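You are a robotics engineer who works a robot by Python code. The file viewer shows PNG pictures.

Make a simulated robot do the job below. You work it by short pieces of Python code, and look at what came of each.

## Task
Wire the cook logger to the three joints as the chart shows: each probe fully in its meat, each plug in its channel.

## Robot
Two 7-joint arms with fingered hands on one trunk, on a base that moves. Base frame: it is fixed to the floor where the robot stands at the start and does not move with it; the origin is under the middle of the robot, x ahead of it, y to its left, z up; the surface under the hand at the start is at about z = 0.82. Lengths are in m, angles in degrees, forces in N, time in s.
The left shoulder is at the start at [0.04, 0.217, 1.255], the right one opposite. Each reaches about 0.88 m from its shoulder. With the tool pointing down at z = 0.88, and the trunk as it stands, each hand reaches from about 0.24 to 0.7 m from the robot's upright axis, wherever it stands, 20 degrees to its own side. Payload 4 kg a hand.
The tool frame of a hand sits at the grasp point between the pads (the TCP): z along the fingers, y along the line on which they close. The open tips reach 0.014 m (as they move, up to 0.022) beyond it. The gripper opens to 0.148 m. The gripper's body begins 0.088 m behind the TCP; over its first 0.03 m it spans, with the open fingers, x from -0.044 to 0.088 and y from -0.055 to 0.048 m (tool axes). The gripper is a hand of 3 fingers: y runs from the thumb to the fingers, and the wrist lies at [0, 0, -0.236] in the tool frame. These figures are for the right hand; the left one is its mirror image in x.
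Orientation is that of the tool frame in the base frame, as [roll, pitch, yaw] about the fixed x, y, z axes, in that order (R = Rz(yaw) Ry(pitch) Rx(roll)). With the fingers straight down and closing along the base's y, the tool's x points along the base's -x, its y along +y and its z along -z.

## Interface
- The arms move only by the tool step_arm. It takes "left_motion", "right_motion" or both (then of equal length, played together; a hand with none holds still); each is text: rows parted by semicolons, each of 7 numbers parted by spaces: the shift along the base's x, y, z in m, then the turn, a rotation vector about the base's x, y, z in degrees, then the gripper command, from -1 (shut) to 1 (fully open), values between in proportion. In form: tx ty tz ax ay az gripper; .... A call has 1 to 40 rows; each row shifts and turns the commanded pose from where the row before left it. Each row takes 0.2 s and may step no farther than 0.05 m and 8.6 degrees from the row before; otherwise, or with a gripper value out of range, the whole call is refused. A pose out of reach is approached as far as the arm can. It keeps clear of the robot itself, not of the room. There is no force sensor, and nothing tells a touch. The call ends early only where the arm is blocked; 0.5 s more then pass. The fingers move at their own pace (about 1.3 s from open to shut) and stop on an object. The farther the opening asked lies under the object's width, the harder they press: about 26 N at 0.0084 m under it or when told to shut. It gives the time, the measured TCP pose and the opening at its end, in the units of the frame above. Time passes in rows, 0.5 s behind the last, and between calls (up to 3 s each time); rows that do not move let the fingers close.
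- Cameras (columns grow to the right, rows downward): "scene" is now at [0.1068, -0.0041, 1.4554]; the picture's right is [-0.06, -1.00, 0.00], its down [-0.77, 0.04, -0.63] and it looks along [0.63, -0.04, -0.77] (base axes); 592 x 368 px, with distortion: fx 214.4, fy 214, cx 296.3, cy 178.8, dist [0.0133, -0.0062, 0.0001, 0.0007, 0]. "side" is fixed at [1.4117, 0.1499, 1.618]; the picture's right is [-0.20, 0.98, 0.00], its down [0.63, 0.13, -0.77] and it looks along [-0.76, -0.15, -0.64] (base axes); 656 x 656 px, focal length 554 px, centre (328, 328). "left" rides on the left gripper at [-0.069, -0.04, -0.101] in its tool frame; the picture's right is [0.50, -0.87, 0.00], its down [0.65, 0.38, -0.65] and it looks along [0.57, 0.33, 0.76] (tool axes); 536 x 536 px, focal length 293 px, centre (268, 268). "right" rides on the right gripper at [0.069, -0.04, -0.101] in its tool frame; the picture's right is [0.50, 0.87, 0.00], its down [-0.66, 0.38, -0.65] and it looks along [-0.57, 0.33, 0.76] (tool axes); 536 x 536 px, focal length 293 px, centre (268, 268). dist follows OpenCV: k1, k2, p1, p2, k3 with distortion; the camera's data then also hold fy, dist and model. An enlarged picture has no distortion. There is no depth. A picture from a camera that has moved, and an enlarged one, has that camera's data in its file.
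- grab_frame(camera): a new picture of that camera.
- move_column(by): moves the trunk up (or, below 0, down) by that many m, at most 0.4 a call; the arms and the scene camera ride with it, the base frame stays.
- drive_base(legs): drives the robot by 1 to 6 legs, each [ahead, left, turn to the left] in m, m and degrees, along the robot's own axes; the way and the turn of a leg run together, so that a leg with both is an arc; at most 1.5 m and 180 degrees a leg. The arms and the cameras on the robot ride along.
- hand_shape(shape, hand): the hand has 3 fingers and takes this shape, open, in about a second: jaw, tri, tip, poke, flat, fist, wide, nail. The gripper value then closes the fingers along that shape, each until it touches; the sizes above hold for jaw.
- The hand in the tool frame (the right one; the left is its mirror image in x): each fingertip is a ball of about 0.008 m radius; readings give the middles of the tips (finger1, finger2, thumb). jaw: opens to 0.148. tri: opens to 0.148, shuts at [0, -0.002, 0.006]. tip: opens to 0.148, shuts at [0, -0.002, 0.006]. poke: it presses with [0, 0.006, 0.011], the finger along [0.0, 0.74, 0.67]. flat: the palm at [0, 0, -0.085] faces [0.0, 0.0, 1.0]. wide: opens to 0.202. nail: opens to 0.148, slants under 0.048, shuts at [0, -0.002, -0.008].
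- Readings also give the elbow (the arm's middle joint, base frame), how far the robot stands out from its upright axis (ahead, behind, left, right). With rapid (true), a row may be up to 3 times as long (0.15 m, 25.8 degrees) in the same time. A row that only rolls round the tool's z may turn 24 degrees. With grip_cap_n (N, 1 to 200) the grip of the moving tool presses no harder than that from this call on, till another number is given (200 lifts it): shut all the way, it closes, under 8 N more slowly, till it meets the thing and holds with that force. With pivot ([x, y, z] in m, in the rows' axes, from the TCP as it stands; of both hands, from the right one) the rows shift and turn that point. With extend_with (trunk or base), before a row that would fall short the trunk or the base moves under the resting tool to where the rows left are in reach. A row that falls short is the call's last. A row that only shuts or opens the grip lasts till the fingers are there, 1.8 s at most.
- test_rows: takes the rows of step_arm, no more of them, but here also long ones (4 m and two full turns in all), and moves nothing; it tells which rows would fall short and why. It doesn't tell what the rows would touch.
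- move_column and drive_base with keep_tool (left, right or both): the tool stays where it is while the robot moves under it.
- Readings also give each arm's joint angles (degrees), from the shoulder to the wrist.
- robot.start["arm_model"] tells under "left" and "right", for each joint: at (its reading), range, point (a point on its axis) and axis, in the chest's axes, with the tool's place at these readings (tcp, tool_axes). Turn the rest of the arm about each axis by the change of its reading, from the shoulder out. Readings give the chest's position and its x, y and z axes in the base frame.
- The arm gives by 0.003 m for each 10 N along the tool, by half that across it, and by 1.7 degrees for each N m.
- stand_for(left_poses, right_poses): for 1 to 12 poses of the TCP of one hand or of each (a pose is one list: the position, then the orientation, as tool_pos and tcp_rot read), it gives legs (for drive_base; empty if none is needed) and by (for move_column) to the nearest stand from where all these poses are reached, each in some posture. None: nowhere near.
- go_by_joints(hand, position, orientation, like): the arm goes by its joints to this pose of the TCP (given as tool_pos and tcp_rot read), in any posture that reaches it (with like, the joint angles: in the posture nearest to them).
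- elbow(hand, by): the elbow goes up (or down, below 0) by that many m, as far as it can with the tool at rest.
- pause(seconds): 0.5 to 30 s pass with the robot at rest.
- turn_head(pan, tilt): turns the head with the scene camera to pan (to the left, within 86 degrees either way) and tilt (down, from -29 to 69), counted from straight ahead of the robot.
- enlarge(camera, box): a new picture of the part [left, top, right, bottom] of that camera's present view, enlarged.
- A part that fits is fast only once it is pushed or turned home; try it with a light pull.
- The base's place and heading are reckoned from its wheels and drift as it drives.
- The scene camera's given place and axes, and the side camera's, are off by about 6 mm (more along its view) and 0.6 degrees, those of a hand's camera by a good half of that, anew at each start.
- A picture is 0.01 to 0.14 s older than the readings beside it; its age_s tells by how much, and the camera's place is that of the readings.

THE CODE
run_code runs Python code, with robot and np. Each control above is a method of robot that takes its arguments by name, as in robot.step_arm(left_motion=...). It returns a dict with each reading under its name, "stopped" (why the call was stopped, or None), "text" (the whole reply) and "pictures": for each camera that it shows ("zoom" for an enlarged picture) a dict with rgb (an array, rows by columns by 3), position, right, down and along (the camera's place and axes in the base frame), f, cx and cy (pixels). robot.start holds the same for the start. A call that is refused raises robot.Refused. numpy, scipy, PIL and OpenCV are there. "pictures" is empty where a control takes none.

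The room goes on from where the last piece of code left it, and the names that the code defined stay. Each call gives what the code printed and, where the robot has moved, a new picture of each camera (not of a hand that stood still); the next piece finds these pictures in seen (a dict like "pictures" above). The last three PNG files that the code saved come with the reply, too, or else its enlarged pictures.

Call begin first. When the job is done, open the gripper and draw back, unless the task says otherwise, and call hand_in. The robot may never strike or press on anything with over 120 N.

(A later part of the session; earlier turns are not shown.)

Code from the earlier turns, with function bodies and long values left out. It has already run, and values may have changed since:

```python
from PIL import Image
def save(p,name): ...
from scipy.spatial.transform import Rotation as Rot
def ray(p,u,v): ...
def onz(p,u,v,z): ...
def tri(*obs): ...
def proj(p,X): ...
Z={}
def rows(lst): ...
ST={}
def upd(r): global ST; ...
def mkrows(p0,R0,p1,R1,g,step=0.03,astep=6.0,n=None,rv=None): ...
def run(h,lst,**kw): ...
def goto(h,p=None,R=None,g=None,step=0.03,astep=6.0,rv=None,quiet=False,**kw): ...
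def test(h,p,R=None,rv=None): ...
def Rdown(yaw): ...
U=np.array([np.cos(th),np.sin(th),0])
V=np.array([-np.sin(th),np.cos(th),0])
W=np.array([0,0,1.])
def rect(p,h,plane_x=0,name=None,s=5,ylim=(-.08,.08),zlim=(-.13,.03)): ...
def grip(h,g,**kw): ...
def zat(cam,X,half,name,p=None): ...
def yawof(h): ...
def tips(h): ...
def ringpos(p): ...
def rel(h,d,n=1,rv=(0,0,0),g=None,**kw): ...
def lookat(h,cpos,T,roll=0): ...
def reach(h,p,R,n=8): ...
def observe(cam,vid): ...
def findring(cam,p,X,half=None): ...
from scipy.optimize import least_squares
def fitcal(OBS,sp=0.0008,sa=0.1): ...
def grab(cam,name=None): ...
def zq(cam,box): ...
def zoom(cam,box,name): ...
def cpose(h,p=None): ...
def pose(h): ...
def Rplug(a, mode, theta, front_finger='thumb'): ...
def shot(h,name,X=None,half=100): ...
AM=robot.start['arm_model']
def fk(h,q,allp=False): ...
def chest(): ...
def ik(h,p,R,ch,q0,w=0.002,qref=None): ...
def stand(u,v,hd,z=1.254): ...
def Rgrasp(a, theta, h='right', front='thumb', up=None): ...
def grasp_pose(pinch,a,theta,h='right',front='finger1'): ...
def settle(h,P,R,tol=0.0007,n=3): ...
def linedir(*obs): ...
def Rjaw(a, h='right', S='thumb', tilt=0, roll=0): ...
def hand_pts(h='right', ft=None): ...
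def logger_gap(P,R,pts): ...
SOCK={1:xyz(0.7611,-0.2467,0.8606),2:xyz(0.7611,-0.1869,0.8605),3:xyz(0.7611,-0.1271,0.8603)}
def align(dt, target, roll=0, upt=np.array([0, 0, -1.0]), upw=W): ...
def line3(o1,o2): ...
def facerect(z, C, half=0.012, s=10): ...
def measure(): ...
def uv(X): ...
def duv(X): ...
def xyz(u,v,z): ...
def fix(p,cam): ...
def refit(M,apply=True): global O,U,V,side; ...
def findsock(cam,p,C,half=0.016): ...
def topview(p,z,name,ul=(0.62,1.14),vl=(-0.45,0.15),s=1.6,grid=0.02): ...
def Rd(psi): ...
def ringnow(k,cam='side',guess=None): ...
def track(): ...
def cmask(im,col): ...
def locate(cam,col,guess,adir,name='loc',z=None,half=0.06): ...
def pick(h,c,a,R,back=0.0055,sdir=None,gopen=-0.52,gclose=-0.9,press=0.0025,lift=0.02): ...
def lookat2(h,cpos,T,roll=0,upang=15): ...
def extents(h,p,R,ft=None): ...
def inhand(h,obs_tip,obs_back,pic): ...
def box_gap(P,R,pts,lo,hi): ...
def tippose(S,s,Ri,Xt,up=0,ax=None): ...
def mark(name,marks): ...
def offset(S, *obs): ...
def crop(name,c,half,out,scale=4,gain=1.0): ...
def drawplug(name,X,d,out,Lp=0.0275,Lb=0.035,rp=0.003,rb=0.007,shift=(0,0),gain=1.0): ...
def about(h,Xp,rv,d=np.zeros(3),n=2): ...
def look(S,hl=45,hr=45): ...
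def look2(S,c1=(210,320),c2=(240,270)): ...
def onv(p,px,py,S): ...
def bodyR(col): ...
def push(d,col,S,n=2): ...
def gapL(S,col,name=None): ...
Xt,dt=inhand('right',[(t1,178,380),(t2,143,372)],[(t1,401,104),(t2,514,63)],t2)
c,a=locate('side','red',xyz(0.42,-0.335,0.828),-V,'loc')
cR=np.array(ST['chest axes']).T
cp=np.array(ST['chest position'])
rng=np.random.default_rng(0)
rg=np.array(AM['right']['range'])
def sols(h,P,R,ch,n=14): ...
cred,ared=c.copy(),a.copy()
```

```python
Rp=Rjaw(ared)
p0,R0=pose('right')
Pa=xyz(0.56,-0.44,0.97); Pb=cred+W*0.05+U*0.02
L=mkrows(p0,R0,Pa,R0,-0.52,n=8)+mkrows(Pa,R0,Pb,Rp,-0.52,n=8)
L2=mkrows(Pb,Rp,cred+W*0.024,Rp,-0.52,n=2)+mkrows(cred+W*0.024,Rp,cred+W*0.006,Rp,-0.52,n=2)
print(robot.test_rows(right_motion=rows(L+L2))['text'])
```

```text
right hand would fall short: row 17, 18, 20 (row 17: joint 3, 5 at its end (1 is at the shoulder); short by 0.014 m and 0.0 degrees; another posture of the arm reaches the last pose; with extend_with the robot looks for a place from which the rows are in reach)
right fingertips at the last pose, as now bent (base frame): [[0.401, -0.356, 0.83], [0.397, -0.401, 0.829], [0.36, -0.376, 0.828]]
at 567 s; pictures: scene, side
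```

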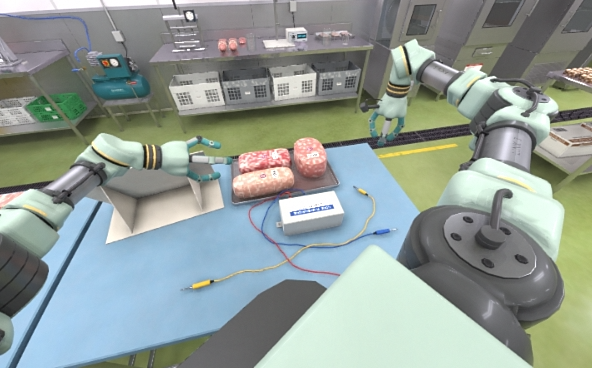

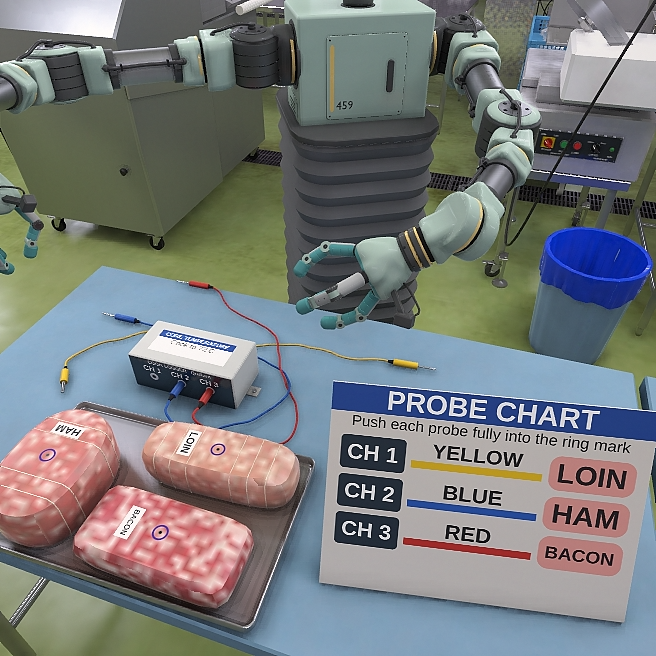

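```python
goto('right',Pa,R0,g=-0.52)
print(ST['right_joint angles'],ST['right_elbow'],ST['chest position'])
Pc=xyz(0.48,-0.40,0.90)
goto('right',Pc,Rp)
print(ST['right_joint angles'],ST['right_elbow'],ST['chest position'])
p0,R0=pose('right')
L=mkrows(p0,R0,cred+W*0.03,Rp,-0.52,n=4)+mkrows(cred+W*0.03,Rp,cred+W*0.006,Rp,-0.52,n=2)
print(robot.test_rows(right_motion=rows(L))['text'])
```

```text
right at [ 0.5126 -0.496   0.9709] err mm [-2.4  0.2  0.3] deg [ 0.1 -0.2  0. ] w 0.0341
[81.6, 115.5, -110.2, 120.1, -122.6, 75.7, -131.3] [0.2827, -0.5957, 1.3364] [0.142, -0.0486, 1.3263]
right at [ 0.4407 -0.4472  0.8993] err mm [ 1.3  1.2 -1.4] deg [-0.2  0.1  0.1] w 0.0341
[72.4, 111.8, -124.6, 131.4, -140.0, 57.7, -136.4] [0.2985, -0.5922, 1.333] [0.1443, -0.0484, 1.3142]
right hand would fall short: row 4, 5, 6 (row 4: joint 3, 5 at its end (1 is at the shoulder); short by 0.017 m and 0.0 degrees; another posture of the arm reaches the last pose; with extend_with the robot looks for a place from which the rows are in reach)
right fingertips at the last pose, as now bent (base frame): [[0.4, -0.358, 0.83], [0.398, -0.402, 0.83], [0.361, -0.377, 0.83]]
at 571 s; pictures: scene, right, side
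```

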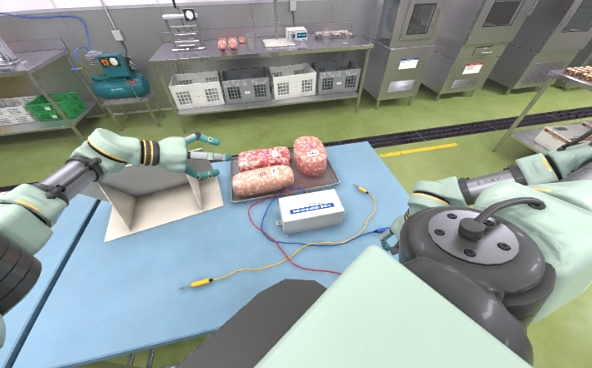

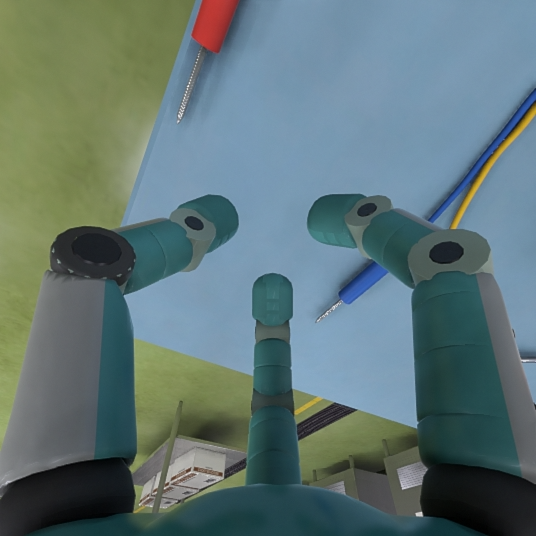

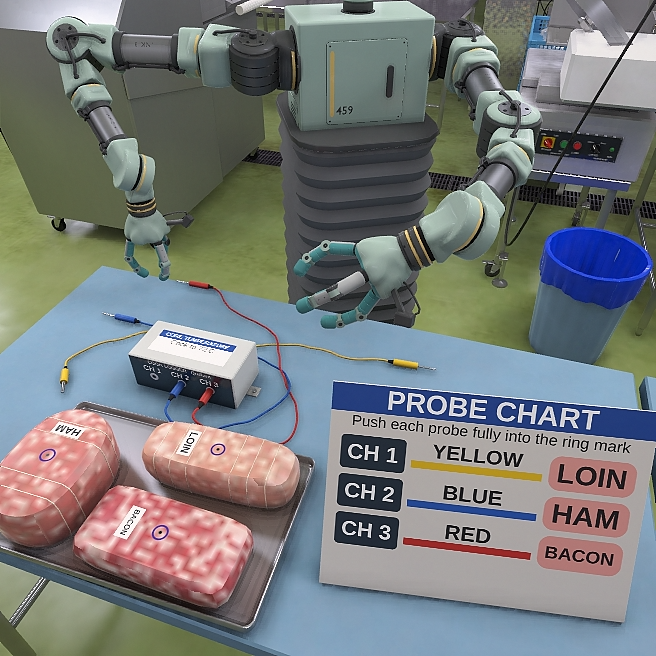

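```python
cR=np.array(ST['chest axes']).T; cp=np.array(ST['chest position'])
qn=np.array(ST['right_joint angles'])
for P in (pose('right')[0],cred+W*0.03,cred+W*0.006):
    print('P',uv(P))
    for j1 in (90,70,50,30,10,-10,-30,-50):
        qr=np.array([j1,100,-53-(j1+24)*0.75,134,-148,56,-90.])
        def res(q):
            a_,b_=fk('right',q); return np.r_[(a_-cR.T@(P-cp))*1000,Rot.from_matrix(b_@(cR.T@Rp).T).as_rotvec(degrees=True)*3,q[0]-j1]
        s=least_squares(res,qr); pts=fk('right',s.x,True)[2]
        print('  ',np.round(s.x),round(np.linalg.norm(s.fun),2),np.round(uv(cp+cR@pts[3]),2))
```

```text
P [ 0.4812 -0.3987  0.8986]
   [  90.  117. -134.  131. -141.   69. -147.] 0.0 [ 0.32 -0.57  1.29]
   [  70.  110. -123.  131. -140.   56. -134.] 0.0 [ 0.37 -0.56  1.33]
   [  50.  107. -110.  131. -141.   48. -124.] 0.0 [ 0.4  -0.55  1.36]
   [  30.  106.  -95.  131. -144.   41. -115.] 0.0 [ 0.43 -0.53  1.37]
   [  10.  106.  -81.  131. -149.   36. -104.] 0.0 [ 0.45 -0.52  1.38]
   [ -10.  108.  -66.  131. -158.   31.  -90.] 0.0 [ 0.48 -0.5   1.39]
   [ -30.  112.  -53.  131. -175.   26.  -66.] 0.0 [ 0.52 -0.47  1.4 ]
   [ -50.  119.  -44.  131. -206.   28.  -30.] 0.0 [ 0.56 -0.42  1.4 ]
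P [ 0.4205 -0.3373  0.8574]
   [  90.   99. -160.  139. -171.   61. -104.] 0.0 [ 0.42 -0.54  1.28]
   [  70.   94. -144.  139. -174.   58.  -95.] 0.0 [ 0.45 -0.53  1.29]
   [  50.   93. -125.  139. -175.   57.  -92.] 0.0 [ 0.46 -0.52  1.3 ]
   [  30.   93. -106.  139. -176.   57.  -90.] 0.0 [ 0.46 -0.52  1.3 ]
   [  10.   93.  -87.  139. -177.   56.  -89.] 0.0 [ 0.47 -0.52  1.3 ]
   [ -10.   93.  -67.  139. -178.   56.  -87.] 0.0 [ 0.47 -0.52  1.3 ]
   [ -30.   93.  -48.  139. -179.   55.  -85.] 0.0 [ 0.48 -0.51  1.3 ]
   [ -50.   95.  -30.  139. -181.   54.  -81.] 0.0 [ 0.49 -0.5   1.31]
P [ 0.4205 -0.3373  0.8334]
   [  90.   85. -172.  135. -182.   54.  -79.] 0.0 [ 0.49 -0.5   1.28]
   [  70.   88. -149.  135. -179.   55.  -85.] 0.0 [ 0.48 -0.51  1.28]
   [  50.   89. -128.  135. -179.   55.  -87.] 0.0 [ 0.47 -0.51  1.28]
   [  30.   89. -108.  135. -178.   55.  -87.] 0.0 [ 0.47 -0.52  1.28]
   [  10.   89.  -88.  135. -178.   55.  -88.] 0.0 [ 0.47 -0.52  1.28]
   [ -10.   89.  -68.  135. -178.   56.  -89.] 0.0 [ 0.47 -0.52  1.28]
   [ -30.   89.  -47.  135. -177.   56.  -89.] 0.0 [ 0.47 -0.52  1.28]
   [ -50.   88.  -27.  135. -177.   56.  -91.] 0.0 [ 0.46 -0.52  1.28]
at 571 s; pictures: none, as the robot has not moved
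```

```python
Pa=xyz(0.52,-0.47,0.99)
goto('right',Pa,Rp)
cR=np.array(ST['chest axes']).T; cp=np.array(ST['chest position'])
print(ST['right_joint angles'])
q,e=ik('right',Pa,Rp,(cp,cR),np.array([20,95,-70,120,50,-60,100.]),w=0.02)
print(np.round(q),e,np.round(uv(cp+cR@fk('right',q,True)[2][3]),2))
# path of the tool and elbow in joint interpolation
q0=np.array(ST['right_joint angles'])
for s in np.linspace(0,1,9):
    t,R,pts,_=fk('right',q0+(q-q0)*s,True); print(np.round(uv(cp+cR@t),2),np.round(uv(cp+cR@pts[3]),2))
```

```text
right at [ 0.4719 -0.5237  0.9933] err mm [-0.4 -1.7  2.7] deg [-0.2  0.3 -0.2] w 0.0341
[64.2, 122.5, -100.7, 122.7, -114.1, 64.9, -168.2]
[ 33. 120. -88. 123.  98. -41.  43.] 0.044224695025447715 [ 0.37 -0.53  1.45]
[ 0.52 -0.47  0.99] [ 0.31 -0.56  1.39]
[ 0.52 -0.4   1.01] [ 0.31 -0.56  1.4 ]
[ 0.55 -0.35  1.03] [ 0.32 -0.56  1.41]
[ 0.59 -0.33  1.06] [ 0.33 -0.55  1.42]
[ 0.64 -0.35  1.07] [ 0.34 -0.55  1.43]
[ 0.65 -0.39  1.06] [ 0.34 -0.55  1.43]
[ 0.64 -0.44  1.03] [ 0.35 -0.54  1.44]
[ 0.59 -0.47  1.  ] [ 0.36 -0.54  1.45]
[ 0.52 -0.47  0.99] [ 0.37 -0.53  1.45]
at 572 s; pictures: scene, right, side
```

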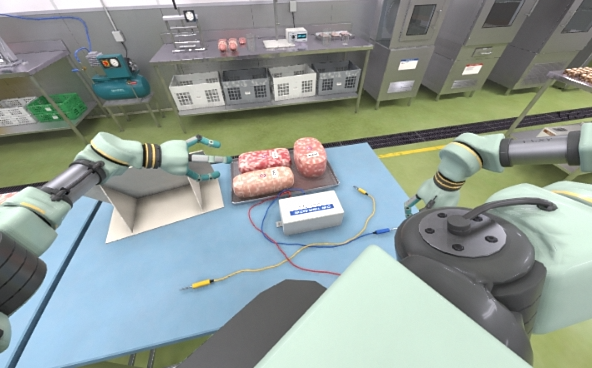

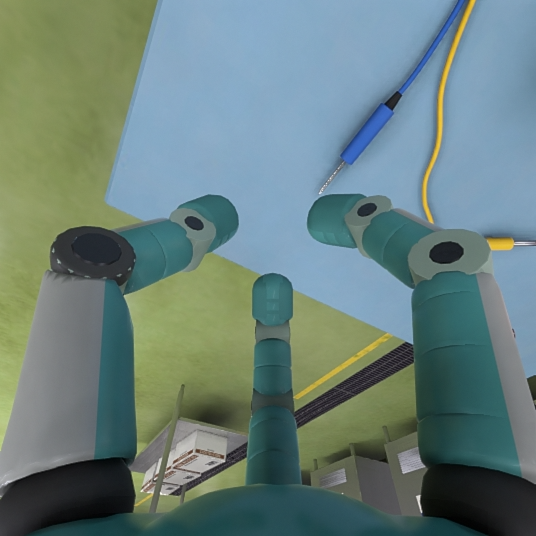

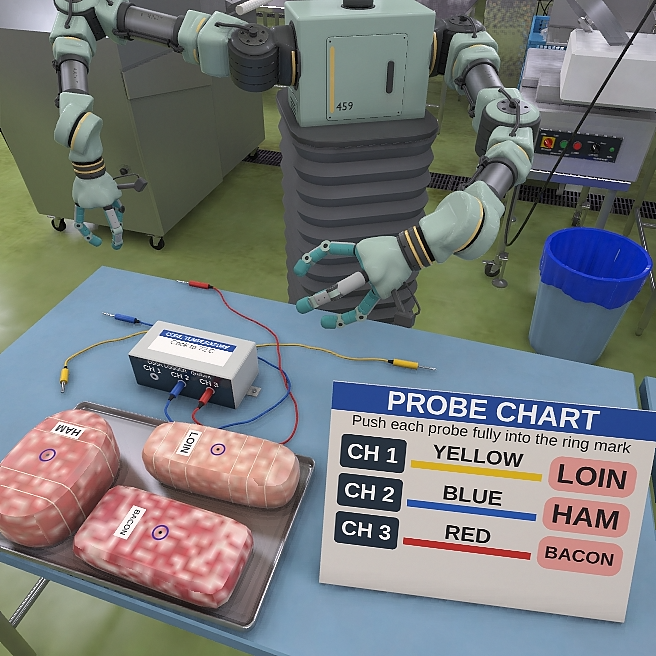

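```python
def gbj(h,P,R,like=None):
    kw=dict(hand=h,position=[float(x) for x in P],orientation=[float(x) for x in Rot.from_matrix(R).as_euler('xyz',degrees=True)])
    if like is not None: kw['like']=[float(x) for x in like]
    r=upd(robot.go_by_joints(**kw)); print(r['stopped'],ST[h+'_joint angles'],np.round(uv(pose(h)[0]),3)); return r
gbj('right',Pa,Rp,q)
p0,R0=pose('right')
L=mkrows(p0,R0,Pc,Rp,-0.52,n=4)+mkrows(Pc,Rp,cred+W*0.03,Rp,-0.52,n=4)+mkrows(cred+W*0.03,Rp,cred+W*0.006,Rp,-0.52,n=2)
print(robot.test_rows(right_motion=rows(L))['text'])
```

```text
None [35.7, 120.8, -90.0, 122.7, 97.7, -41.2, 42.3] [ 0.52  -0.471  0.99 ]
every row is in reach
right fingertips at the last pose, as now bent (base frame): [[0.4, -0.358, 0.828], [0.398, -0.402, 0.828], [0.361, -0.377, 0.828]]
at 578 s; pictures: scene, side
```

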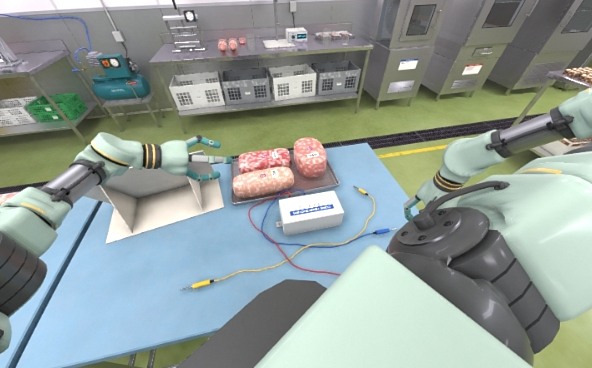

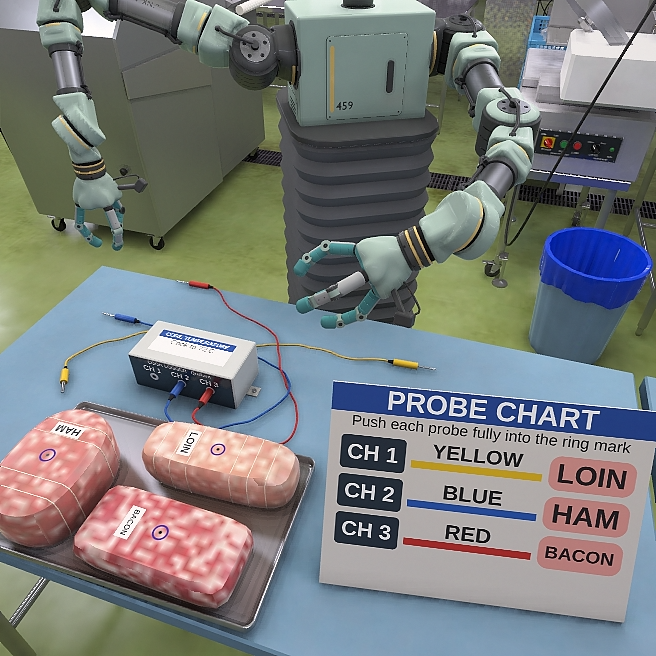

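```python
goto('right',Pc,Rp); goto('right',cred+W*0.04+U*0.003,Rp)
print(ST['right_joint angles'],ST['chest position'])
cred,ared=locate('right','red',cred,-V,'loc')
```

```text
right at [ 0.4407 -0.4468  0.8995] err mm [ 1.3  1.6 -1.1] deg [-0.  -0.1  0.1] w 0.0341
right at [ 0.3897 -0.3804  0.8666] err mm [ 0.4  0.1 -1.4] deg [ 0.   0.3 -0.4] w 0.0341
[40.9, 93.4, -116.4, 139.2, 34.7, -56.3, 118.6] [0.1438, -0.0473, 1.3234]
red centre [ 0.4176 -0.3344  0.8274] dir [ 0.0225 -0.9997 -0.    ] len 52.2 wid 13.4
at 580 s; pictures: scene, right, side, loc.png
```

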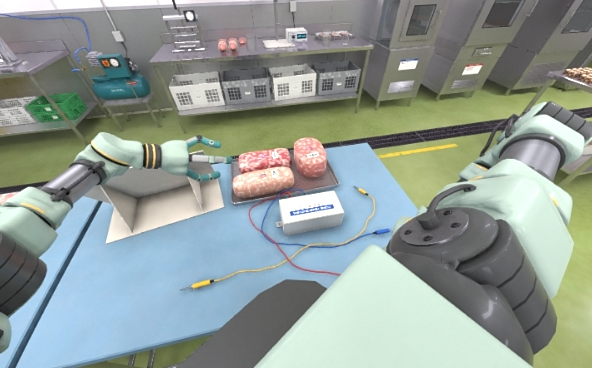

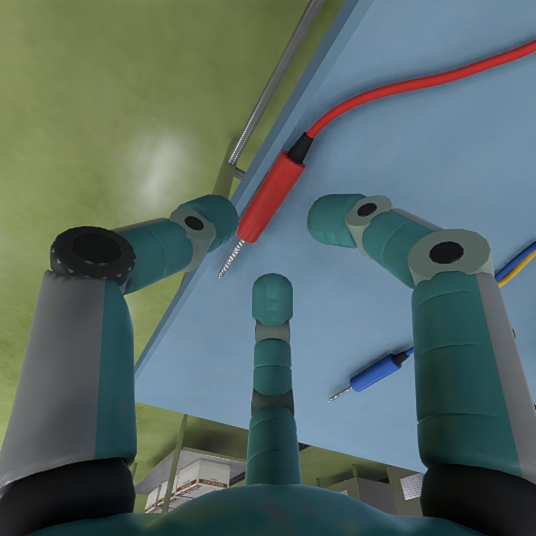

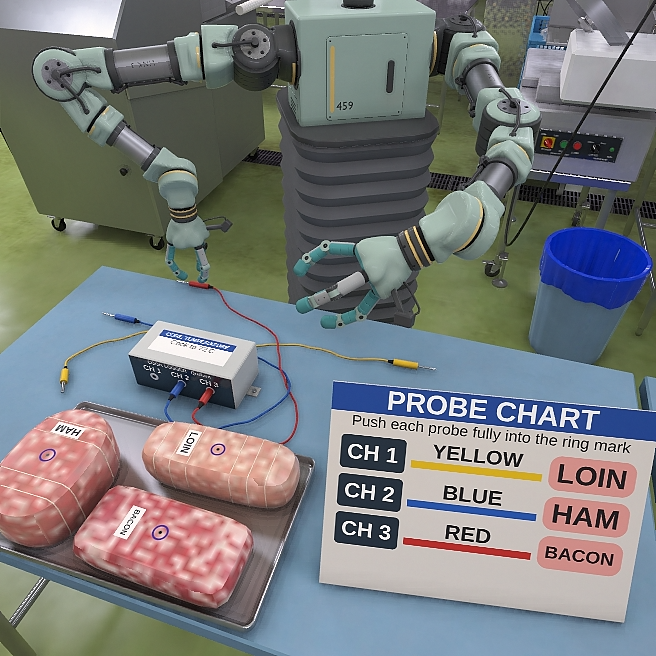

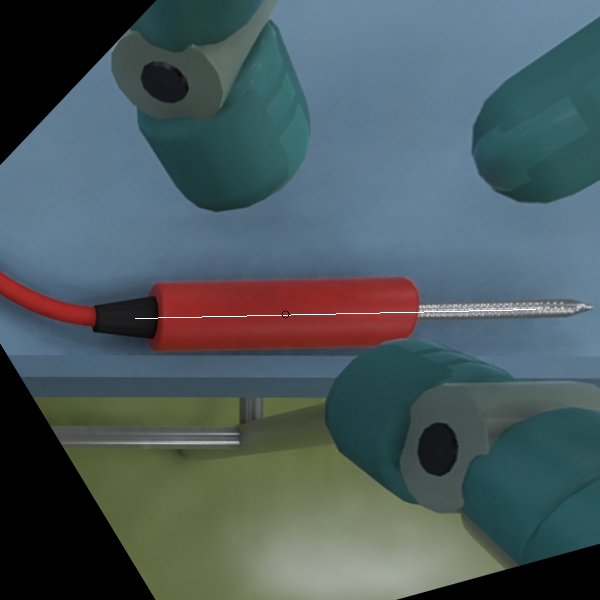

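```python
Rp=Rjaw(ared)
pick('right',cred+U*0.0015,ared,Rp,back=0.002,gopen=-0.42,press=0.0008,lift=0.012)
```

```text
right w 0.0417 [[0.0258, 0.0141, 0.0051], [-0.0249, 0.0142, 0.0061], [0.0001, -0.0304, 0.0052]]
settled err [-1.5  2.5 -0.2] [ 0.  -0.  -0.2]
before last step [ 2.  -1.5  4. ]
down [ 1.2  0.  -0.7] [0.8295 0.8285 0.8292]
right w 0.0168 [[0.0055, 0.0079, 0.0019], [-0.0045, 0.0081, 0.0022], [0.0001, -0.0152, 0.005]]
lifted 0.0167 [[0.0049, 0.0068, 0.0015], [-0.0045, 0.0081, 0.0022], [0.0001, -0.0152, 0.005]]
at 587 s; pictures: scene, right, side
```

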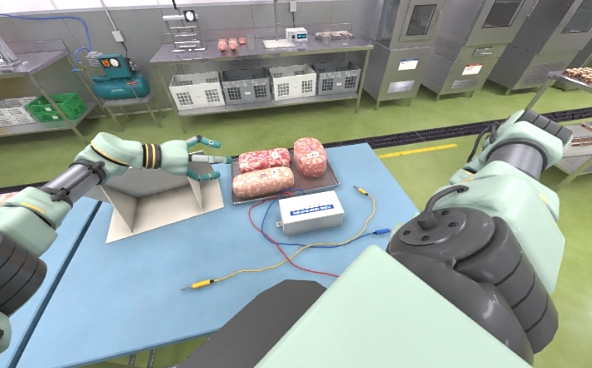

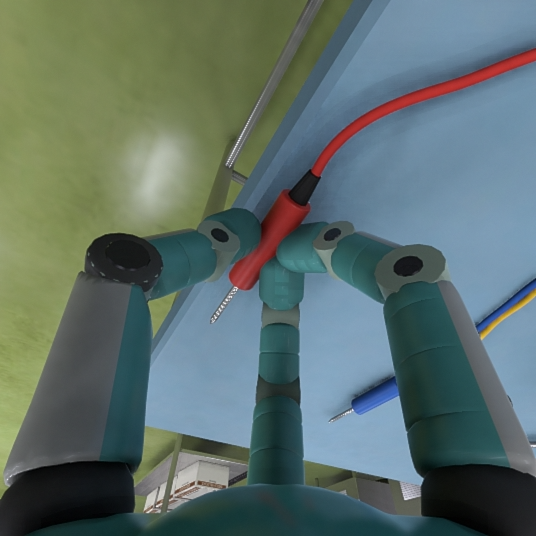

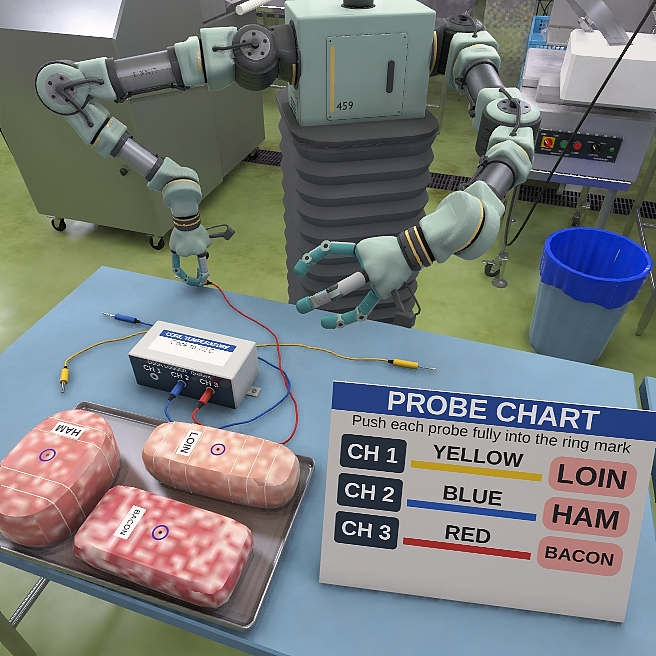

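```python
t,R=pose('right')
Pn=xyz(0.503,-0.362,t[2]); Rn=Rot.from_euler('z',-10,degrees=True).as_matrix()@Rp
goto('right',Pn,Rn,step=0.015)
t,R=pose('right'); rel('right',W*(0.8345-t[2]),n=3)
print(tips('right')[:,2])
grip('right',-0.55)
rel('right',W*0.012,n=2); rel('right',W*0.04,n=2)
cred,ared=locate('right','red',Pn,-V,'loc')
```

```text
right at [ 0.4666 -0.4124  0.8459] err mm [ 0.6  0.5 -2. ] deg [0.1 0.3 0.2] w 0.0167
[0.8334 0.8327 0.83  ]
right w 0.0357 [[0.0212, 0.013, 0.0061], [-0.0226, 0.0136, 0.0055], [0.0003, -0.0248, 0.0059]]
red centre [ 0.5023 -0.3627  0.8274] dir [-0.1451 -0.9894  0.    ] len 52.4 wid 13.5
at 593 s; pictures: scene, right, side, loc.png
```

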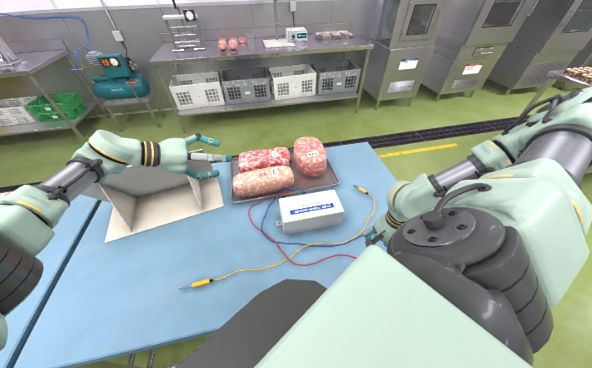

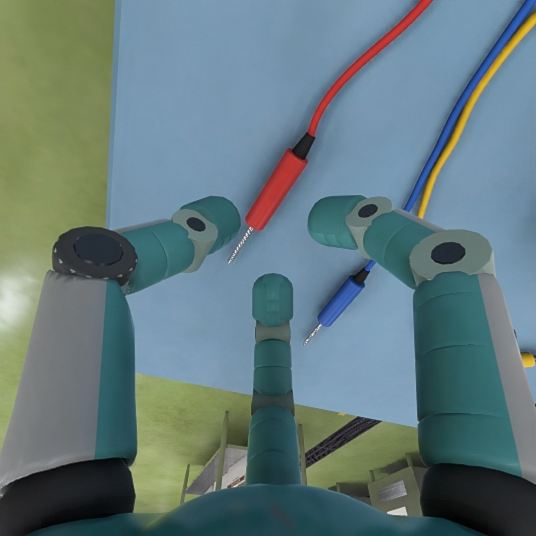

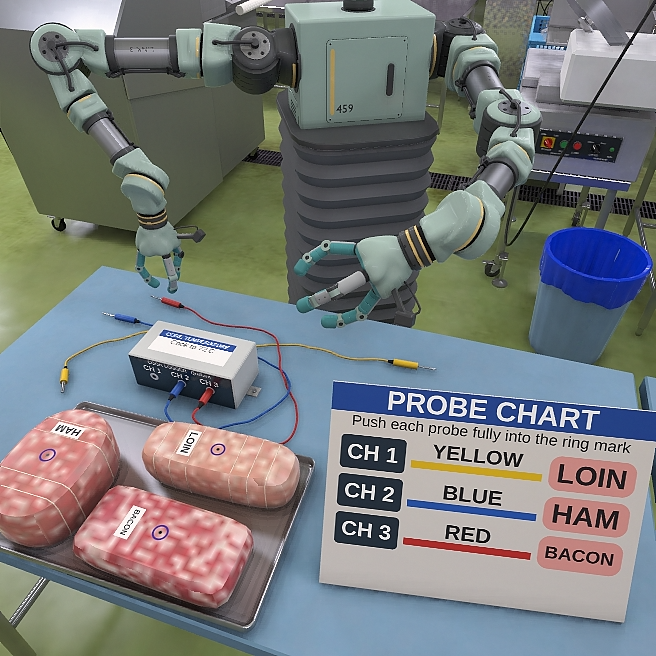

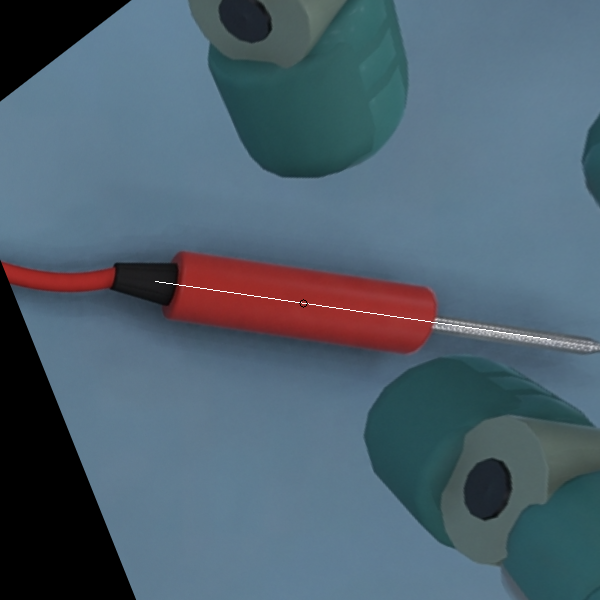

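```python
cy,ay=locate('side','yellow',xyz(0.79,-0.45,0.828),(U+V)/2**.5,'loc')
goto('right',xyz(0.60,-0.46,1.05),pose('right')[1])
print(ST['right_joint angles'])
cR=np.array(ST['chest axes']).T; cp=np.array(ST['chest position'])
Ph=xyz(0.70,-0.46,1.08); Ry=Rjaw(ay)
q,e=ik('right',Ph,Ry,(cp,cR),np.array([70,90,-80,90,-130,100,60.]),w=0.02)
print(np.round(q),e)
q0=np.array(ST['right_joint angles'])
for s in np.linspace(0,1,9):
    t,R,pts,_=fk('right',q0+(q-q0)*s,True); print(np.round(uv(cp+cR@t),2),np.round(uv(cp+cR@pts[3]),2))
```

```text
yellow centre [ 0.7855 -0.4439  0.8274] dir [0.8353 0.5497 0.    ] len 39.4 wid 14.0
right at [ 0.5539 -0.519   1.0494] err mm [ 1.1  1.  -1.2] deg [ 0.1  0.1 -0.2] w 0.0348
[46.3, 116.7, -75.6, 113.5, 117.1, -69.8, 54.6]
[  73.  101.  -78.   93. -119.  102.   47.] 0.003508049078582576
[ 0.6  -0.46  1.05] [ 0.37 -0.54  1.42]
[ 0.72 -0.48  1.08] [ 0.37 -0.55  1.41]
[ 0.81 -0.45  1.14] [ 0.38 -0.55  1.4 ]
[ 0.84 -0.39  1.2 ] [ 0.39 -0.55  1.39]
[ 0.82 -0.32  1.22] [ 0.39 -0.55  1.37]
[ 0.78 -0.29  1.19] [ 0.4  -0.55  1.36]
[ 0.74 -0.3   1.14] [ 0.41 -0.54  1.35]
[ 0.71 -0.37  1.09] [ 0.42 -0.54  1.35]
[ 0.7  -0.46  1.08] [ 0.43 -0.54  1.34]
at 595 s; pictures: scene, right, side, loc.png
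```

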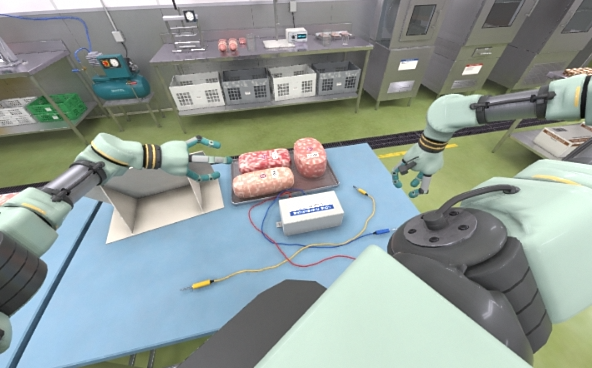

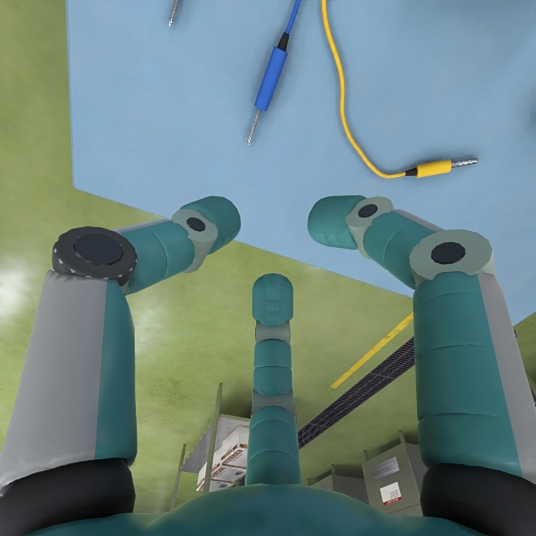

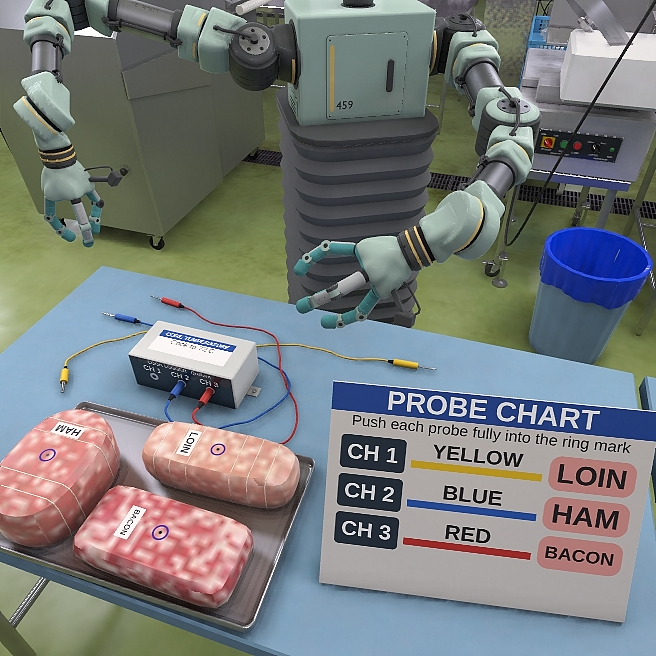

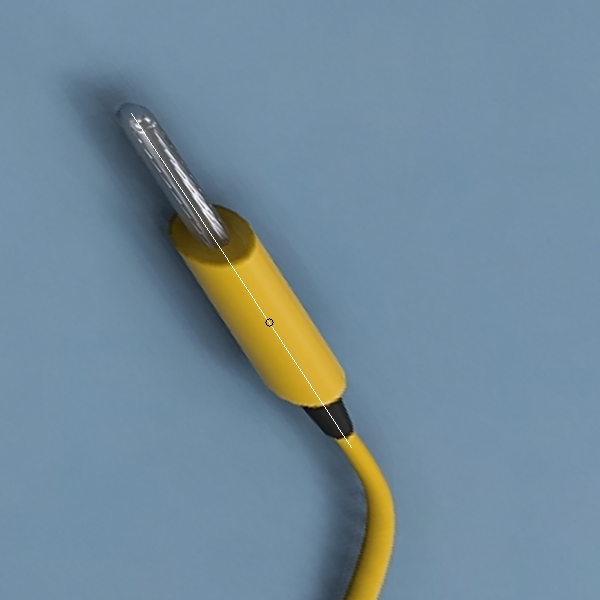

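```python
gbj('right',Ph,Ry,q)
print(ST['chest position'],uv(pose('left')[0]))
r=upd(robot.move_column(by=round(1.179-ST['chest position'][2],3))); print(r['stopped'],ST['chest position'],uv(pose('left')[0]),uv(pose('right')[0]))
goto('right',cy+W*0.05,Ry)
print(ST['right_joint angles'],ST['chest position'])
cy,ay=locate('right','yellow',cy,ay,'loc')
```

```text
None [64.6, 102.2, -71.5, 93.9, -116.0, 100.0, 47.6] [ 0.699 -0.46   1.08 ]
[0.1441, -0.0484, 1.3208] [0.762  0.0835 1.1253]
None [0.1442, -0.0476, 1.1771] [0.7622 0.0857 0.9838] [ 0.7004 -0.4598  0.9385]
right at [ 0.7396 -0.5217  0.8774] err mm [ 0.5  0.6 -0.6] deg [-0.3  0.1 -0.3] w 0.0348
[62.3, 85.7, -71.3, 72.4, -119.0, 96.9, 43.5] [0.1444, -0.0486, 1.1775]
yellow centre [ 0.7869 -0.4426  0.8274] dir [0.836  0.5487 0.    ] len 36.7 wid 13.7
at 605 s; pictures: scene, right, left, side, loc.png
```

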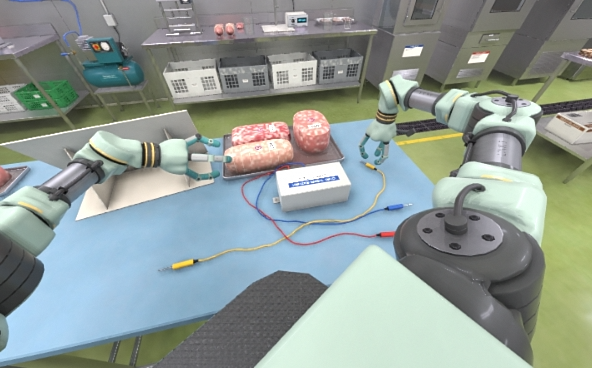

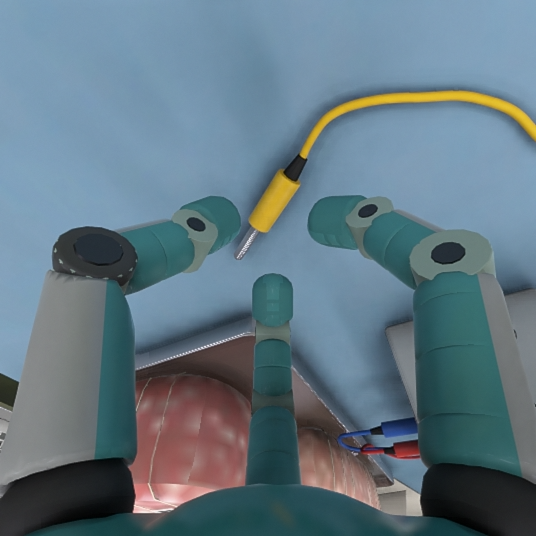

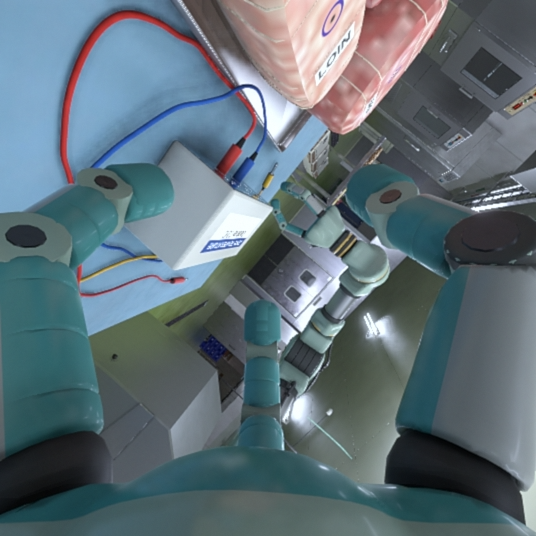

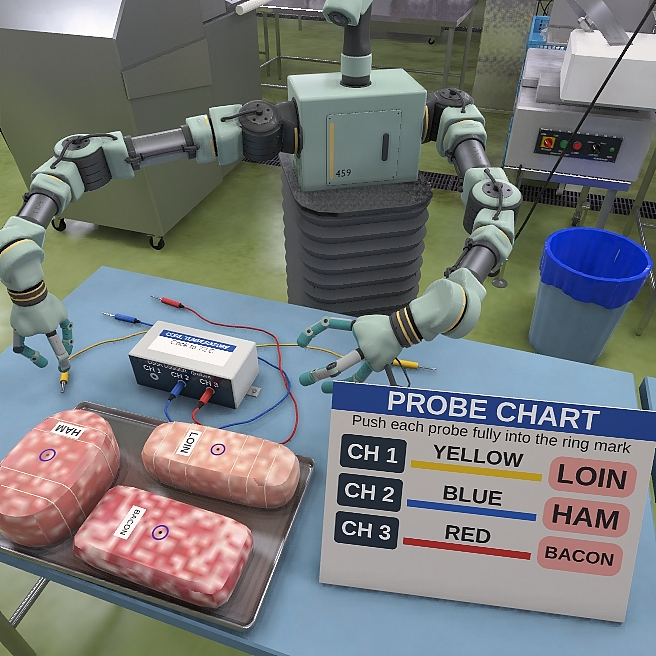

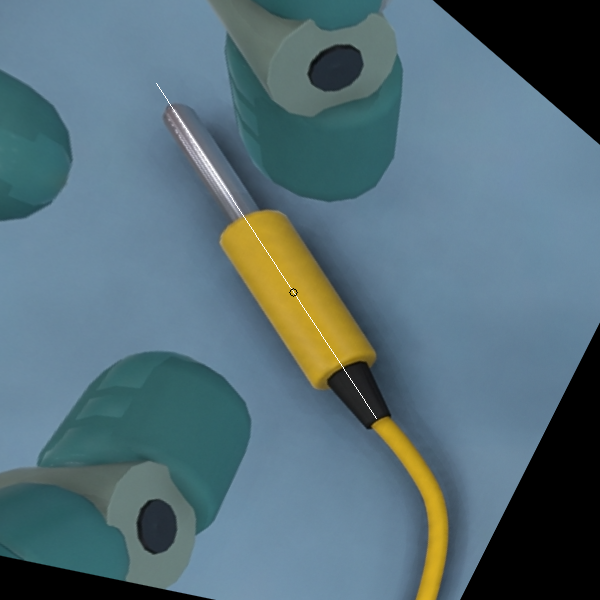

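```python
S=SOCK[1]
print(uv(S),Xt,dt)
Ri=align(dt,-U,15)
ft=[[0.0055, 0.0079, 0.0019], [-0.0045, 0.0081, 0.0022], [0.0001, -0.0152, 0.005]]
hp=hand_pts('right',ft)
for s,tl in ((0.015,0),(0.0,0),(-0.016,0),(-0.022,10),(-0.031,19)):
    P=tippose(S,s,Ri,Xt); Rr=Rot.from_rotvec(V*np.radians(tl)).as_matrix(); pv=P+Ri@np.array([0,-0.003,0.006])
    P2=pv+Rr@(P-pv); R2=Rr@Ri
    print(s,tl,'ham',round(box_gap(P2,R2,hp,(0.905,-0.335,0.82),(1.12,-0.195,0.9235)),3),'loin',round(box_gap(P2,R2,hp,(0.857,-0.165,0.82),(0.955,0.1,0.8985)),3),'logger',round(logger_gap(P2,R2,hp),4))
PH,RH=lookat2('left',xyz(0.786,0.21,0.985),xyz(0.775,-0.246,0.89),50)
print(uv(PH),reach('left',PH,RH))
goto('left',PH,RH)
```

```text
[ 0.7611 -0.2461  0.861 ] [-0.0539 -0.016   0.0124] [-0.975  -0.2126  0.0643]
0.015 0 ham 0.014 loin 0.029 logger 0.0383
0.0 0 ham 0.023 loin 0.034 logger 0.0249
-0.016 0 ham 0.033 loin 0.034 logger 0.0111
-0.022 10 ham 0.021 loin 0.021 logger 0.0148
-0.031 19 ham 0.018 loin 0.008 logger 0.0134
[0.7615 0.0843 0.9769] (True, 'every row is in reach\nleft fingertips at the last pose, as now bent (base frame): [[0.762, 0.022, 0.931], [0.733, -0.021, 0.998], [0.814, 0.003, 0.995]]')
left at [0.7679 0.0065 0.9779] err mm [0.5 0.8 0.3] deg [ 0.1  0.  -0.2] w 0.0809
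at 606 s; pictures: scene, left, side
```

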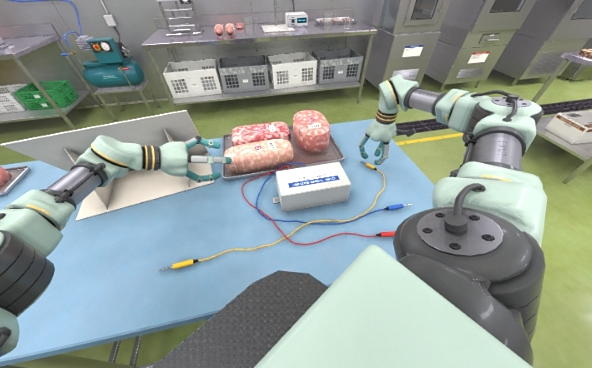

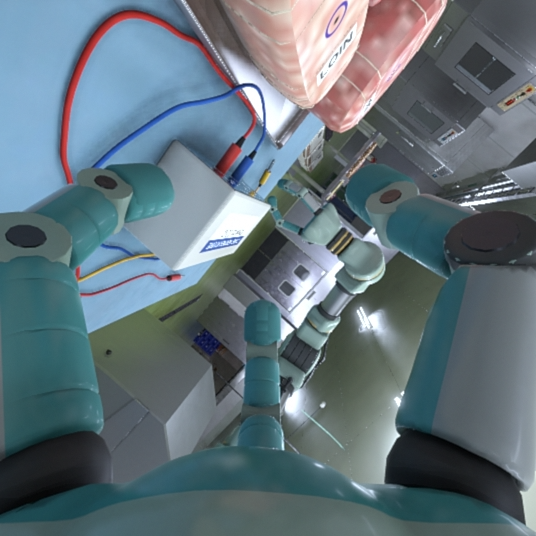

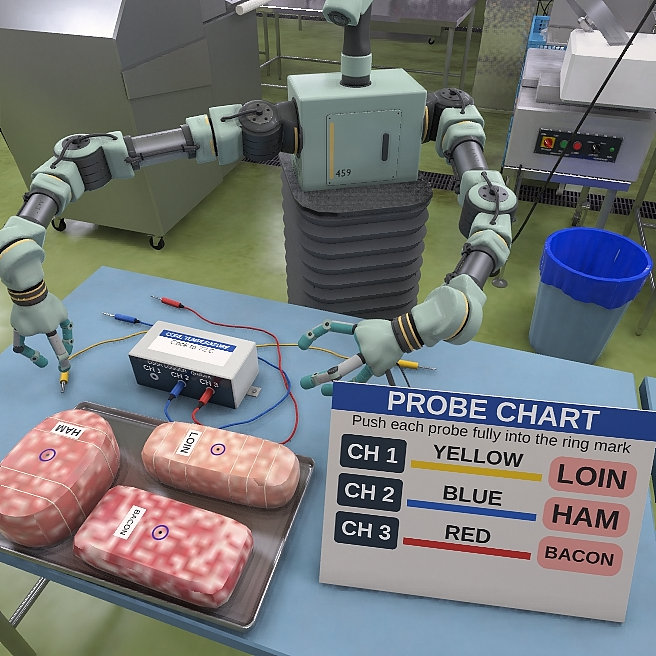

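```python
Ry=Rjaw(ay)
pick('right',cy,ay,Ry,back=0.0055)
```

```text
right w 0.0357 [[0.0221, 0.0128, 0.0059], [-0.0226, 0.0136, 0.0055], [0.0003, -0.0248, 0.0059]]
settled err [-0.8  2.8 -0.9] [0.3 0.1 0.4]
before last step [ 0.2 -1.7  2.1]
down [ 0.8 -1.5 -0.1] [0.8297 0.8297 0.8282]
right w 0.0195 [[0.0101, 0.0086, 0.004], [-0.0057, 0.0067, 0.0009], [0.0005, -0.0156, 0.0053]]
lifted 0.0199 [[0.0093, 0.0069, 0.0031], [-0.0053, 0.0054, 0.0012], [0.0002, -0.0155, 0.0054]]
at 612 s; pictures: scene, right, side
```

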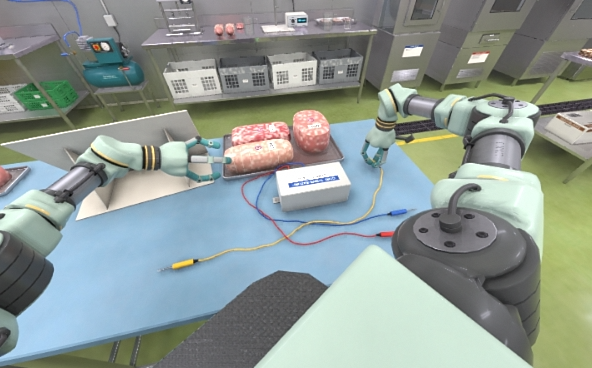

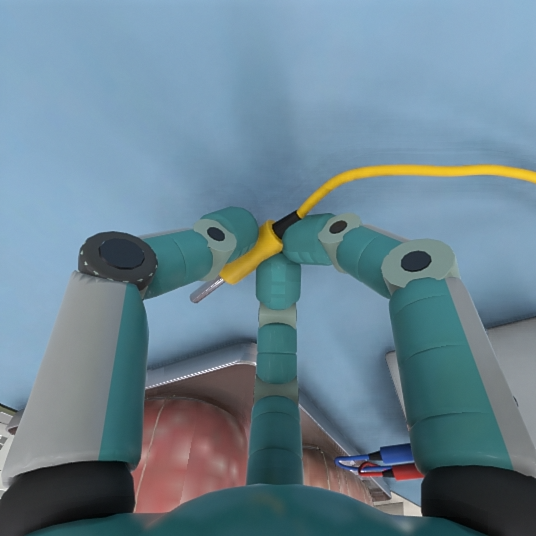

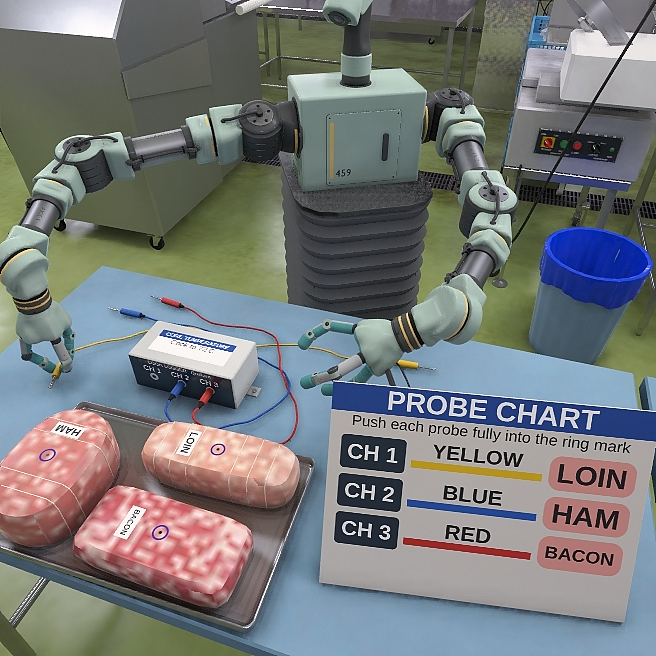

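```python
p=shot('right','g1',half=90)
t,R=cpose('right')
print(proj(Z['g1'],t+R@Xt), proj(Z['g1'],t+R@(Xt-dt*0.0645)))
zat('side',t,40,'g2')
```

```text
[-40.9016 371.645 ] [203.5651 168.6481]
at 612 s; pictures: g1.png, g2.png
```

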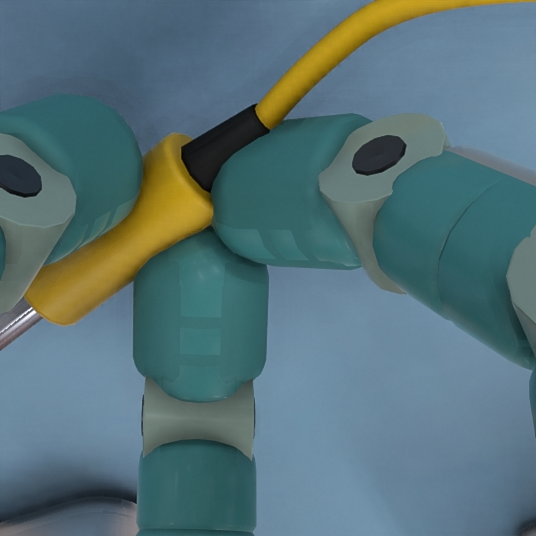

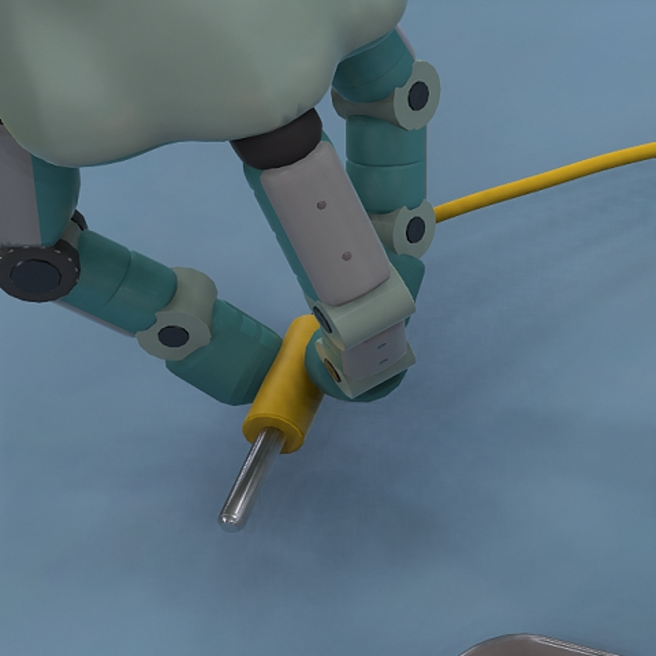

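```python
pr=grab('right'); t,R=cpose('right',pr)
zat('right',t+R@(Xt-dt*0.03),70,'g1',pr)
print(proj(Z['g1'],t+R@Xt), proj(Z['g1'],t+R@(Xt-dt*0.0645)),proj(Z['g2'],t+R@Xt), proj(Z['g2'],t+R@(Xt-dt*0.0295)))
```

```text
[138.9161 374.5196] [453.2425 113.5136] [251.4976 533.4883] [288.3341 438.81  ]
at 612 s; pictures: g1.png
```

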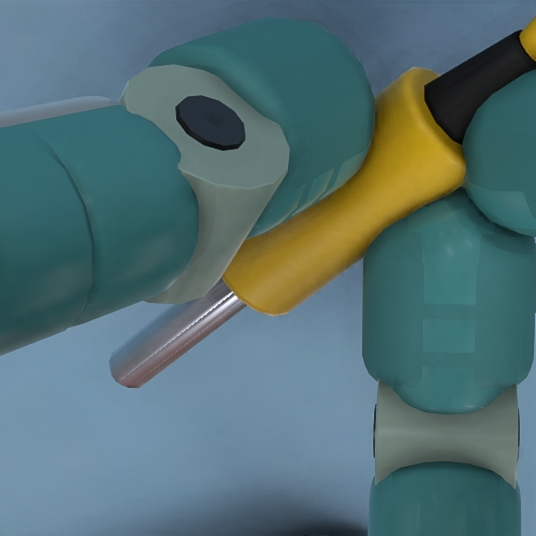

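```python
Xt,dt=inhand('right',[(Z['g1'],122,372),(Z['g2'],230,524)],[(Z['g1'],232,293),(Z['g2'],272,432)],pr)
Ri=align(dt,-U,15)
t,R=pose('right')
Rm=Rjaw(-U*np.cos(np.radians(14))-V*np.sin(np.radians(14)))
rv=Rot.from_matrix(Rm@R.T).as_rotvec(degrees=True); print(rv)
goto('right',xyz(0.80,-0.43,0.885),Rm,step=0.02,astep=7)
print(ST['right_joint angles'],ST['right_fingertips'])
```

```text
len 0.026508978817134658 [0.0007, 0.0007] [0.0004, 0.0004] tip [ 0.8356 -0.4314  0.8438] dir [ 0.9475  0.3099 -0.0792] [ 0.9412  0.308  -0.1389]
tool [-0.052  -0.0194  0.0098] [-0.9607 -0.2666  0.0772]
[  0.1741  -0.2124 160.3911]
right at [ 0.7555 -0.511   0.8854] err mm [ 0.7 -1.1 -0.2] deg [ 0.2  0.2 -0.1] w 0.0203
[66.7, 82.8, -72.6, 69.2, -121.6, 100.7, -119.5] [[0.0089, 0.0068, 0.0031], [-0.006, 0.0061, 0.0017], [0.0002, -0.0159, 0.0046]]
at 617 s; pictures: scene, right, side
```

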